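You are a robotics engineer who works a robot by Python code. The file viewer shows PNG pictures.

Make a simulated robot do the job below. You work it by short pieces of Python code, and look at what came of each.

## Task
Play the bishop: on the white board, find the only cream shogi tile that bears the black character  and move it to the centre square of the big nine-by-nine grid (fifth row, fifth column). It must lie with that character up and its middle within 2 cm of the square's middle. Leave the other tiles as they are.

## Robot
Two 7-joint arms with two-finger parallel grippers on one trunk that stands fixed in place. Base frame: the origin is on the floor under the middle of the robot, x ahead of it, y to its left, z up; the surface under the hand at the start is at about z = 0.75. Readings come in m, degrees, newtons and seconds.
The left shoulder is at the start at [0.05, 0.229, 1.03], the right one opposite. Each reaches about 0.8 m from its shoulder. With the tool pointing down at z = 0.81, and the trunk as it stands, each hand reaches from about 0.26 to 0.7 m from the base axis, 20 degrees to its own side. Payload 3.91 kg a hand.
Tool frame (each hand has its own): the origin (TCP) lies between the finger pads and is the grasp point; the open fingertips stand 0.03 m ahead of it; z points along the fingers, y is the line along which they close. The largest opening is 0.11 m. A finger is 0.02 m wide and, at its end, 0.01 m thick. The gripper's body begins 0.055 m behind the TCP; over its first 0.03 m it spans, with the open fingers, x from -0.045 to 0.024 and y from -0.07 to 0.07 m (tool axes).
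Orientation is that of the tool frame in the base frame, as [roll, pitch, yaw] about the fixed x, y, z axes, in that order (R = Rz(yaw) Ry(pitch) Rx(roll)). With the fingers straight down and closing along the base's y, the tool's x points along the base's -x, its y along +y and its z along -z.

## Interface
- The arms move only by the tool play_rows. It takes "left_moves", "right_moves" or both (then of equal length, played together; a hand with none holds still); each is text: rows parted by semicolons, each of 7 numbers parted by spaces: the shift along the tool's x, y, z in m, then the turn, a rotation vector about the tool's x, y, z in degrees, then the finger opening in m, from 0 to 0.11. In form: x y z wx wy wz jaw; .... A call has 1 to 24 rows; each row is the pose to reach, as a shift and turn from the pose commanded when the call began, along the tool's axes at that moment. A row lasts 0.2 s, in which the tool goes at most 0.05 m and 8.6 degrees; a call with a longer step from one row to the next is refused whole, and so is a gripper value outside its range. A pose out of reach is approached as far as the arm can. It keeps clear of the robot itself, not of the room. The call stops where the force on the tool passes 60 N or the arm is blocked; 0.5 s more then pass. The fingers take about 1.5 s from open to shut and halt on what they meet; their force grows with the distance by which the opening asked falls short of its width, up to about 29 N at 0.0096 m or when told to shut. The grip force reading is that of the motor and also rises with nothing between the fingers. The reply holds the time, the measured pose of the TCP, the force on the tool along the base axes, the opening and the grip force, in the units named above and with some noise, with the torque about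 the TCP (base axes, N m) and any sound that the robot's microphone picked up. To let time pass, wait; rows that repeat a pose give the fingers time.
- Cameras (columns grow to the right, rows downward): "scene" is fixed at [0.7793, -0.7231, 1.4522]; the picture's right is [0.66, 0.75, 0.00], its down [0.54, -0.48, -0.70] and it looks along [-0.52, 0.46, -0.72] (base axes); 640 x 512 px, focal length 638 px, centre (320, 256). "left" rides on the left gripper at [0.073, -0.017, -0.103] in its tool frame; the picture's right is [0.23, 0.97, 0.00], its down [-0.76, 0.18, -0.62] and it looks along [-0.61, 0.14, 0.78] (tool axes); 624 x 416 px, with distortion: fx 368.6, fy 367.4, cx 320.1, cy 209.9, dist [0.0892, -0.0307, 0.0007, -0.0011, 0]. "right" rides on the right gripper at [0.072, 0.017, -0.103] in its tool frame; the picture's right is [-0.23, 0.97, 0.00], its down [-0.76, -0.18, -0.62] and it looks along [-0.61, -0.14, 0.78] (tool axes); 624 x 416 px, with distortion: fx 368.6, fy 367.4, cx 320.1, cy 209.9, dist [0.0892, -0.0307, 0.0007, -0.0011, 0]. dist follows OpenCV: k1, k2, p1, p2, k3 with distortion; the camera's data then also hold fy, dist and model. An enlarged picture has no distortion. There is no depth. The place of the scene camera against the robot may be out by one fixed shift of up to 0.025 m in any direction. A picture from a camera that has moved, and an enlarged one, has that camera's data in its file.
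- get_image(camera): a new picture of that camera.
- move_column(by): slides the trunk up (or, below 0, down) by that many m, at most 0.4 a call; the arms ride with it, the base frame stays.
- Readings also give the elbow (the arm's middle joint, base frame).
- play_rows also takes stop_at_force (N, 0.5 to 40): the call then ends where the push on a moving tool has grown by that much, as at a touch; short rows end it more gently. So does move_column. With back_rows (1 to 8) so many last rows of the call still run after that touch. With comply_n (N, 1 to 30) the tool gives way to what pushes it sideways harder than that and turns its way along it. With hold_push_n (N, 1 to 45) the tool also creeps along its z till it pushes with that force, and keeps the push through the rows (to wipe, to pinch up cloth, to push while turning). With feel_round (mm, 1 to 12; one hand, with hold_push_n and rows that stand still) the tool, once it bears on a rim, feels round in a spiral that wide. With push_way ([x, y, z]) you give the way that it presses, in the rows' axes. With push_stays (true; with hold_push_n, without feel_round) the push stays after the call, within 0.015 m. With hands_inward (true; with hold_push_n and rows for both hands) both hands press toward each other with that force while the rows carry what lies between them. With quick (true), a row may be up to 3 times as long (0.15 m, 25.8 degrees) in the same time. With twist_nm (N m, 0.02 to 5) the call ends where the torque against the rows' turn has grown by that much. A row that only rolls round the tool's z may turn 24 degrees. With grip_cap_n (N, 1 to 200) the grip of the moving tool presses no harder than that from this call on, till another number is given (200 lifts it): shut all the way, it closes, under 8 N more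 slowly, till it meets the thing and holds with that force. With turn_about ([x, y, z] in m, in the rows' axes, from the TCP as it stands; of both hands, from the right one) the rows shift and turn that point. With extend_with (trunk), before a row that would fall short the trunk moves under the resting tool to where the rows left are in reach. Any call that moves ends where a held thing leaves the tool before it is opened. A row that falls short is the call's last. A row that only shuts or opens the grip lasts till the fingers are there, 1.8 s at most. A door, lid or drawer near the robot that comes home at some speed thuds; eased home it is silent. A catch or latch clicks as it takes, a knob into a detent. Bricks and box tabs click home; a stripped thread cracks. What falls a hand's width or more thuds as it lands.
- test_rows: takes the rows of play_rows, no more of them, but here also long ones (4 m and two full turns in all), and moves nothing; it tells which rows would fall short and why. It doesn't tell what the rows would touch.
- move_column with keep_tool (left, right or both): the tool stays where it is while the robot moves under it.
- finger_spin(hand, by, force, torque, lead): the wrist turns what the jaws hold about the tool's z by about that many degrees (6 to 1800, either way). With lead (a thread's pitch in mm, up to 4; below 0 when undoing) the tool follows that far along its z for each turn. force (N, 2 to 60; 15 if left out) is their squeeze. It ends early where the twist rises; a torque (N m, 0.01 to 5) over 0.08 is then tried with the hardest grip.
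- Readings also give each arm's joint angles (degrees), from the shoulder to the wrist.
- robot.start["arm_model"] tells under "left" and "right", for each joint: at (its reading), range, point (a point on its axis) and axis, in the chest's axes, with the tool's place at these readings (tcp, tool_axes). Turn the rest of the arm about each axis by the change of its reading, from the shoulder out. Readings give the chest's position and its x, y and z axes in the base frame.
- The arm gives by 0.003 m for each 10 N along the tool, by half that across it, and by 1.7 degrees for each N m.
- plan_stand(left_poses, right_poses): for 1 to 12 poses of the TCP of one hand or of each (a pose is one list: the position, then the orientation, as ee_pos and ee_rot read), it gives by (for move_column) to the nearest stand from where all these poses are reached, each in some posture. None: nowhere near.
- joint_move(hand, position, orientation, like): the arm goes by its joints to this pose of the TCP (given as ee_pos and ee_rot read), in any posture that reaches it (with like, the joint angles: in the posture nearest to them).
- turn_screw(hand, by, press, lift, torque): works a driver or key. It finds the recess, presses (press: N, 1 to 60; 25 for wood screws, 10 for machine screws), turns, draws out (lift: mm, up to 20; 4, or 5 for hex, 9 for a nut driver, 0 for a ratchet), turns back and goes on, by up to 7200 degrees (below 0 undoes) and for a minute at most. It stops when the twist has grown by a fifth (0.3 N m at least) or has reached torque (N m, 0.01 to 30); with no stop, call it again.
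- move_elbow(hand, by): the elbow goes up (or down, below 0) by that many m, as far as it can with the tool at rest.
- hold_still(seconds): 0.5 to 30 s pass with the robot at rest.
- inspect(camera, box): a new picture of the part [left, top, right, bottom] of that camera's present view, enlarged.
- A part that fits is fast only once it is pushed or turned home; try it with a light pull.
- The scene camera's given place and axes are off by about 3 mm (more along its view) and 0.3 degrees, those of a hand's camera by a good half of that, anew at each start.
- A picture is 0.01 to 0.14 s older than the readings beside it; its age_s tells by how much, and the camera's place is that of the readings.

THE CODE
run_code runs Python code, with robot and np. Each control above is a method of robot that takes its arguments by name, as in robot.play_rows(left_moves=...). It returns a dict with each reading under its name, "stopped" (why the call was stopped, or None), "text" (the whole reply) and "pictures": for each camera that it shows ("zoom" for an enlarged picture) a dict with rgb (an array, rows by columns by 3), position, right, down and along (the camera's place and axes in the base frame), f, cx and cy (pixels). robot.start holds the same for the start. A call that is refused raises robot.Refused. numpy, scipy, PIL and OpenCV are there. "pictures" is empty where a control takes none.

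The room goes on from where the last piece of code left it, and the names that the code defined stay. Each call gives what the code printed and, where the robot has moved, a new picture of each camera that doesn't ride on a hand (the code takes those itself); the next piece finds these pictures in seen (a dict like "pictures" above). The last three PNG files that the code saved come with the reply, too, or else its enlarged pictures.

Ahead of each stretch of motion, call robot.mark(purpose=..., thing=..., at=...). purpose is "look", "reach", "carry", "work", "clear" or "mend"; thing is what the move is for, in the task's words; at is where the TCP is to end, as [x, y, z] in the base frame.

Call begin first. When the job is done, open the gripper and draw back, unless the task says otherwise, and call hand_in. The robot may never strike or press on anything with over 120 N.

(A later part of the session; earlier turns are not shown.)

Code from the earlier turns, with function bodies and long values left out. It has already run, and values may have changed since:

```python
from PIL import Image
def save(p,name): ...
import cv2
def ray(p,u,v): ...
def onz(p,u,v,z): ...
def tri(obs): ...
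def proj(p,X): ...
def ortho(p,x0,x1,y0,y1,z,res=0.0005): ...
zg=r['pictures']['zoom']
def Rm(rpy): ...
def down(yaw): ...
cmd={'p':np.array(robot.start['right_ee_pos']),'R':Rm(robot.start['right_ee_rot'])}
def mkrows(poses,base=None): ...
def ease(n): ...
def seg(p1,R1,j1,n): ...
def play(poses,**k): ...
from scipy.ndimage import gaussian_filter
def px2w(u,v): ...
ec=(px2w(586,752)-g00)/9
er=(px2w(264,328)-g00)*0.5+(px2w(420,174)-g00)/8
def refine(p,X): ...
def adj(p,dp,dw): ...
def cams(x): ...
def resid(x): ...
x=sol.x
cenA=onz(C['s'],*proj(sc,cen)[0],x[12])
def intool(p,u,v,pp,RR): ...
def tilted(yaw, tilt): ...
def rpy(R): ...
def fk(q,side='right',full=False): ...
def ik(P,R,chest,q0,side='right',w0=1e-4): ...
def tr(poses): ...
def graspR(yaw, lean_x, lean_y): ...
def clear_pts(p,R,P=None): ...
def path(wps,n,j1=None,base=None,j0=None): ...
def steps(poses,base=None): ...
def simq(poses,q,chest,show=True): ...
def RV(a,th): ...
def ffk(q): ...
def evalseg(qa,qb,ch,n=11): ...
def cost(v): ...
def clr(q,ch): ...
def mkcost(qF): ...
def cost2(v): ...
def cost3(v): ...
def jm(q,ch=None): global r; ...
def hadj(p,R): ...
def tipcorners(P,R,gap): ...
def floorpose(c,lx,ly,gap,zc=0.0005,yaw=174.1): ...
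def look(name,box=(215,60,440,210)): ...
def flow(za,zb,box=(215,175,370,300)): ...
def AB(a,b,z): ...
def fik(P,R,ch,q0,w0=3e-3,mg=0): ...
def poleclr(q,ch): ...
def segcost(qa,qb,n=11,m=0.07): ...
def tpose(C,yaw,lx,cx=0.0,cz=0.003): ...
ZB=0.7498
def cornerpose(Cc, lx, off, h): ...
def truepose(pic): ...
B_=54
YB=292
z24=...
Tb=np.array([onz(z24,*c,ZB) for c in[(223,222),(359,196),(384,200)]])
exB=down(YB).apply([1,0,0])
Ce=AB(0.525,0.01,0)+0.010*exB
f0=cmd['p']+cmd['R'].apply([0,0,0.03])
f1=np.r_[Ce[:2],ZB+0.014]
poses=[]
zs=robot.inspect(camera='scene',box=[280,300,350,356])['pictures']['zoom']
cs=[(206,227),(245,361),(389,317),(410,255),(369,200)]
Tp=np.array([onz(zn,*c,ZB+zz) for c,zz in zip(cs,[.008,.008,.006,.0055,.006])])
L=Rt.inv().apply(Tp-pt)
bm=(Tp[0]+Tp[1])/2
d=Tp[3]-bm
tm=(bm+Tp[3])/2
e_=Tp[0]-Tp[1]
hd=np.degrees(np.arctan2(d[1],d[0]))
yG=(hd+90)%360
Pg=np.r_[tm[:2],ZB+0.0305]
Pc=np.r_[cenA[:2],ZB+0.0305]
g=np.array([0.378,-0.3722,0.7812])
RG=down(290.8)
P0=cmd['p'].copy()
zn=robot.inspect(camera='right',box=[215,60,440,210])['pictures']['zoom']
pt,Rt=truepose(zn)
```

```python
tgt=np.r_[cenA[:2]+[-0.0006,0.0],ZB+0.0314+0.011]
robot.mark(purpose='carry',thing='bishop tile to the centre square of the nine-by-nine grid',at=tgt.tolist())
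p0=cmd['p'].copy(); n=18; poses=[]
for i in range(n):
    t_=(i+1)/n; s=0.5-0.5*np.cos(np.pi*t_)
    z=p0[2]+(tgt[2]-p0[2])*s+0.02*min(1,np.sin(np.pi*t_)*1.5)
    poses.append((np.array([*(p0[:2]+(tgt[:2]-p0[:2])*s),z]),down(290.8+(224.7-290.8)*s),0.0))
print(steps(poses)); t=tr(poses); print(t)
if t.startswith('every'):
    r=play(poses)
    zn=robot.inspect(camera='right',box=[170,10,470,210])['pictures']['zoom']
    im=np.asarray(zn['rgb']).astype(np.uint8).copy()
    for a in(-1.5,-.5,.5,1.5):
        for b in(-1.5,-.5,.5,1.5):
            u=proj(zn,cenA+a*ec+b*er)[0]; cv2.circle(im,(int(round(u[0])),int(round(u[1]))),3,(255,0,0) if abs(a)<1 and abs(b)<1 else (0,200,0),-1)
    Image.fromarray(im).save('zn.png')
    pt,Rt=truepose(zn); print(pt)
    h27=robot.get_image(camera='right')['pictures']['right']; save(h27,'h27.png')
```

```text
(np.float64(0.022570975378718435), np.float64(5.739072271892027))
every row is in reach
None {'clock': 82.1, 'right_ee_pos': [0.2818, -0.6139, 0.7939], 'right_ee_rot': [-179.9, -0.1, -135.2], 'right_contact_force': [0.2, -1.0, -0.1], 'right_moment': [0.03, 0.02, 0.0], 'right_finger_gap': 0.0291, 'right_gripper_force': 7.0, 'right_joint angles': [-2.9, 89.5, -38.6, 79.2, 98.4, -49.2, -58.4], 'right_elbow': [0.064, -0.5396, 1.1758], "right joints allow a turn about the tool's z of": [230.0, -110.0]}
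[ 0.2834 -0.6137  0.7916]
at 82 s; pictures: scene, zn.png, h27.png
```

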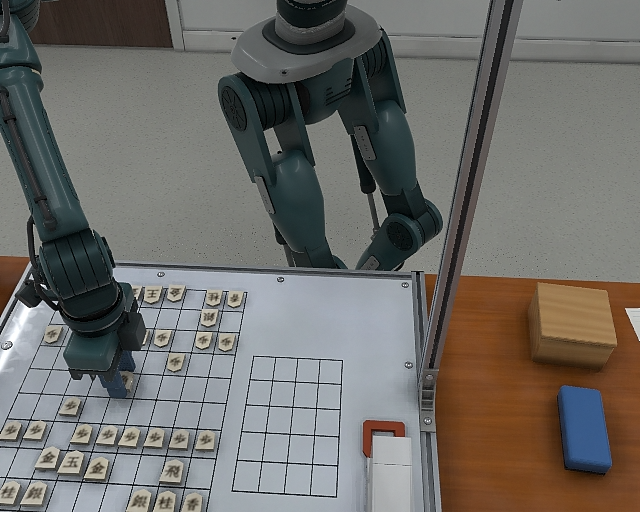

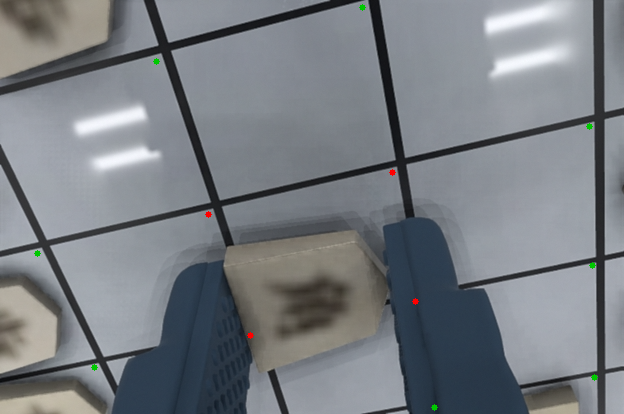

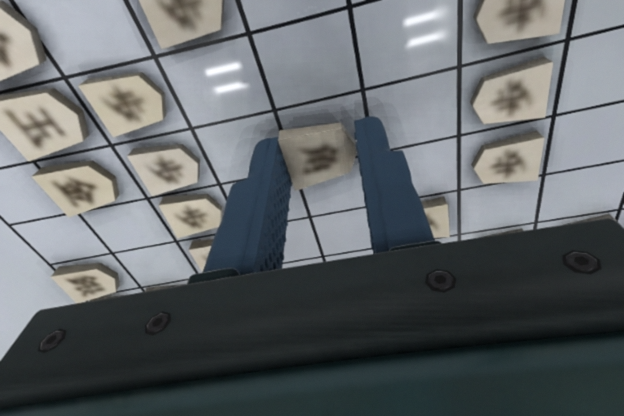

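```python
c1,c2,c3,c4=[onz(zn,*c,ZB) for c in[(216,204),(401,161),(163,48),(43,243)]]
cen2=(c1+c2)/2+(c1-c3)/2; print(cen2,np.linalg.norm(c1-c2),np.linalg.norm(c1-c3))
tile_now=pt+Rt.apply([-0.0009,0,0.027]); dxy=(cen2-tile_now)[:2]; print(dxy)
P0=cmd['p'].copy(); RC=cmd['R']; dz_=pt[2]-(ZB+0.0314)
robot.mark(purpose='carry',thing='bishop tile to the centre square of the nine-by-nine grid',at=np.r_[P0[:2]+dxy,P0[2]-dz_].tolist())
r=play([(np.r_[P0[:2]+dxy*s,P0[2]-dz_+h],RC,0.0) for s,h in[(0.5,0.0075),(1,0.0045),(1,0.0025),(1,0.0012),(1,0.0003),(1,-0.0005),(1,-0.0012)]],stop_at_force=2)
zn=robot.inspect(camera='right',box=[215,60,440,210])['pictures']['zoom']; save(zn,'zn.png')
pt,Rt=truepose(zn); print(pt,'tile bottom h',pt[2]-0.0314-ZB)
```

```text
[ 0.28   -0.6132  0.7498] 0.036869392677869456 0.029429780165508086
[-0.004  -0.0001]
stopped in row 7 (right hand): the force on the tool changed by as much as was asked; the commanded pose now lies on the row's line, as far along as the tool got {'clock': 84.3, 'right_ee_pos': [0.2785, -0.6148, 0.7825], 'right_ee_rot': [-179.8, -0.1, -135.2], 'right_contact_force': [-1.3, 1.0, -0.3], 'right_moment': [-0.03, -0.01, 0.0], 'right_finger_gap': 0.0289, 'right_gripper_force': 7.0, 'right_joint angles': [-3.2, 87.9, -38.9, 77.9, 97.6, -48.5, -59.0], 'right_elbow': [0.0646, -0.5388, 1.1693], "right joints allow a turn about the tool's z of": [230.0, -110.0]}
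[ 0.2788 -0.6141  0.7816] tile bottom h 0.00043150076473263965
at 84 s; pictures: scene, zn.png
```

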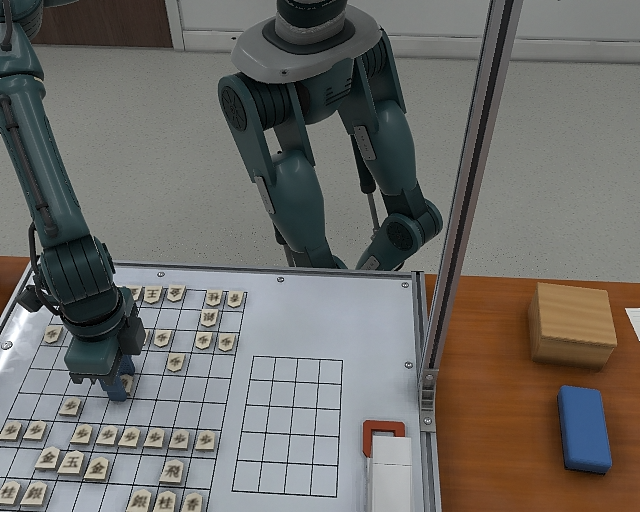

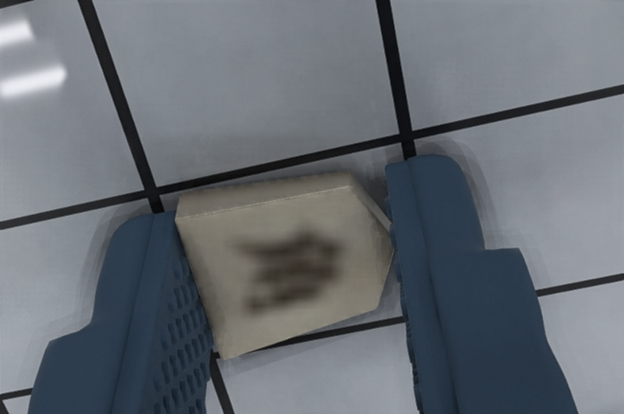

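```python
P0=cmd['p'].copy(); RC=cmd['R']
upP=P0+[0,0.01,0.21]
robot.mark(purpose='clear',thing='bishop tile',at=upP.tolist())
poses=[(P0,RC,0.046)]
for s in ease(9):
    poses.append((P0+[0,0.01*s*s,0.21*s],RC,0.046+0.05*max(0,s-0.15)/0.85))
t=tr(poses); print(t,steps(poses))
r=play(poses); print('heard' in r['text'])
zE=robot.inspect(camera='scene',box=[0,270,290,502])['pictures']['zoom']; save(zE,'zE.png')
zT=robot.inspect(camera='scene',box=[92,358,156,409])['pictures']['zoom']; save(zT,'zT.png')
hE=robot.get_image(camera='right')['pictures']['right']; Image.fromarray(np.asarray(hE['rgb']).astype(np.uint8)).resize((1248,832),Image.LANCZOS).save('hE.png')
```

```text
every row is in reach (np.float64(0.029933606041143895), np.float64(0.0))
None {'clock': 87.0, 'right_ee_pos': [0.2782, -0.6042, 0.9901], 'right_ee_rot': [-179.6, -0.2, -135.2], 'right_contact_force': [-0.4, 0.0, -0.6], 'right_moment': [0.01, 0.01, 0.0], 'right_finger_gap': 0.096, 'right_gripper_force': 0.0, 'right_joint angles': [8.3, 120.9, -45.8, 96.2, 122.5, -55.6, -63.8], 'right_elbow': [0.0439, -0.5003, 1.3397], "right joints allow a turn about the tool's z of": [260.0, -110.0]}
False
at 87 s; pictures: scene, zE.png, zT.png, hE.png
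```

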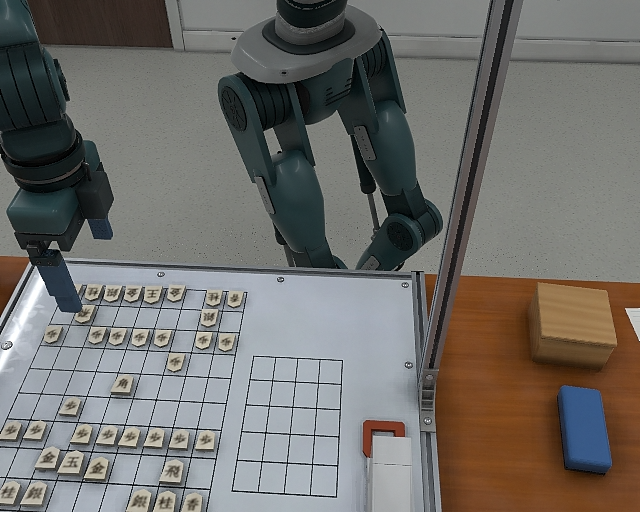

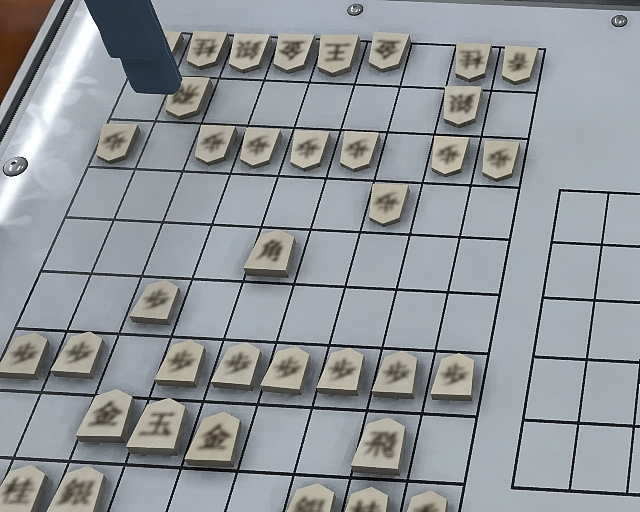

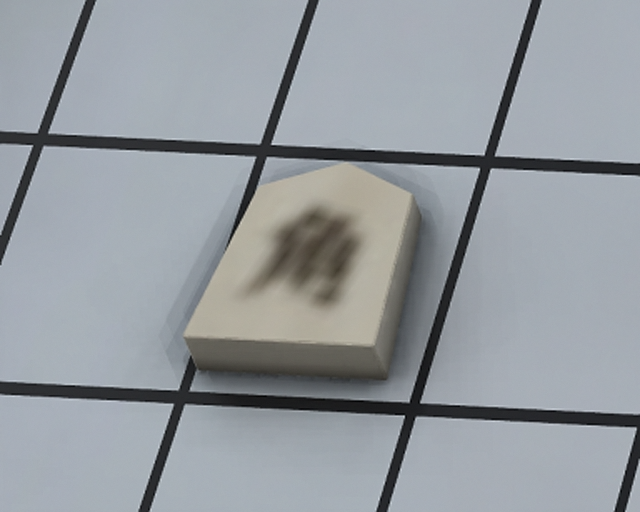

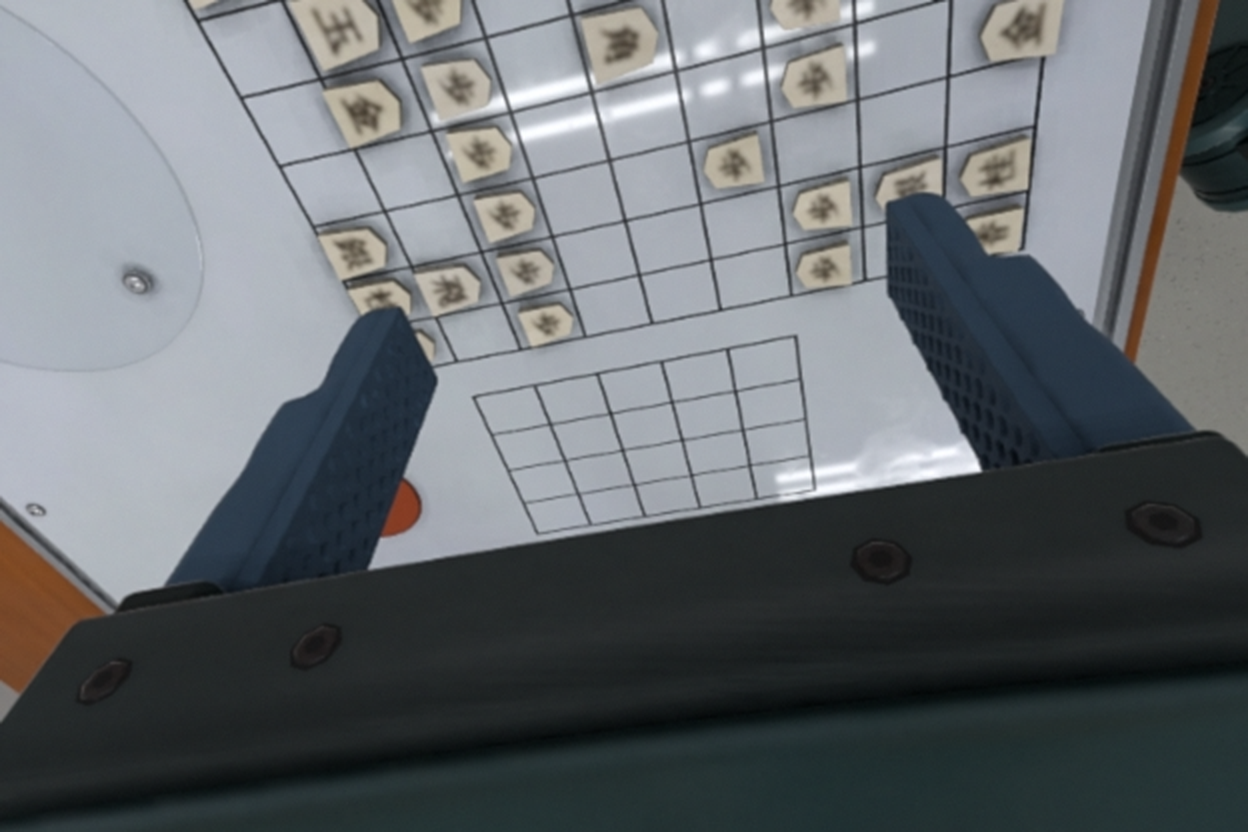

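```python
zTA=adj(zT,x[0:3],x[3:6])
sq=np.mean([onz(zTA,*c,ZB) for c in[(265,151),(487,161),(415,409),(183,398)]],0)
Tp=np.array([onz(zTA,*c,ZB+zz) for c,zz in zip([(184,336),(374,346),(413,195),(346,162),(259,185)],[.008,.008,.006,.0055,.006])])
mid=((Tp[0]+Tp[1])/2+Tp[3])/2; print('square',sq,'tile',mid,'offset mm',np.linalg.norm((mid-sq)[:2])*1000)
g0=cv2.cvtColor(np.asarray(zg['rgb']).astype(np.uint8),cv2.COLOR_RGB2GRAY); g1=cv2.cvtColor(np.asarray(zE['rgb']).astype(np.uint8),cv2.COLOR_RGB2GRAY)
for name,(u,v) in{'gold':(384,55),'pawn':(359,150),'king':(338,53)}.items():
    m=cv2.matchTemplate(g1[v-28:v+28,u-28:u+28],g0[v-13:v+13,u-13:u+13],cv2.TM_CCOEFF_NORMED); j,i=np.unravel_index(m.argmax(),m.shape)
    print(name,round(float(np.linalg.norm(onz(zg,u,v,.757)-onz(zg,u+i-15,v+j-15,.757)))*1000,1),'mm',m.max())
d=gaussian_filter(np.abs(np.asarray(zg['rgb']).astype(float)-np.asarray(zE['rgb']).astype(float)).mean(2),0.8)
Image.fromarray(np.clip(d*4,0,255).astype(np.uint8)).save('d.png')
```

```text
square [ 0.2825 -0.6127  0.7498] tile [ 0.2815 -0.6141  0.7566] offset mm 1.7071878072214486
gold 5.4 mm 0.97445697
pawn 0.0 mm 0.976212
king 0.0 mm 0.999068
at 87 s; pictures: d.png
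```

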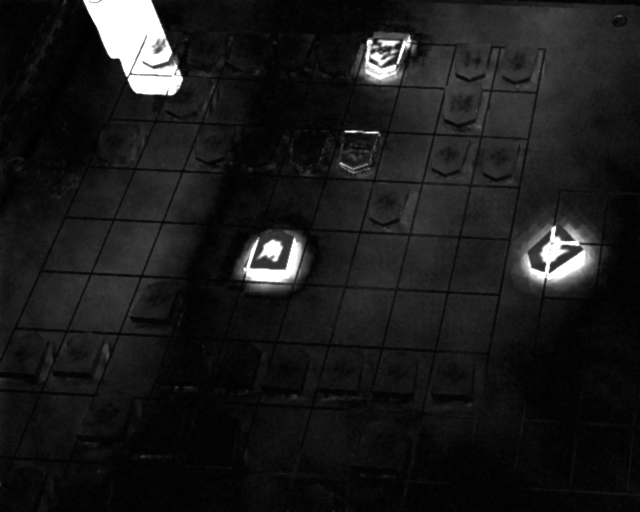

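Request:
hand_in()

```text
Handed in.
```

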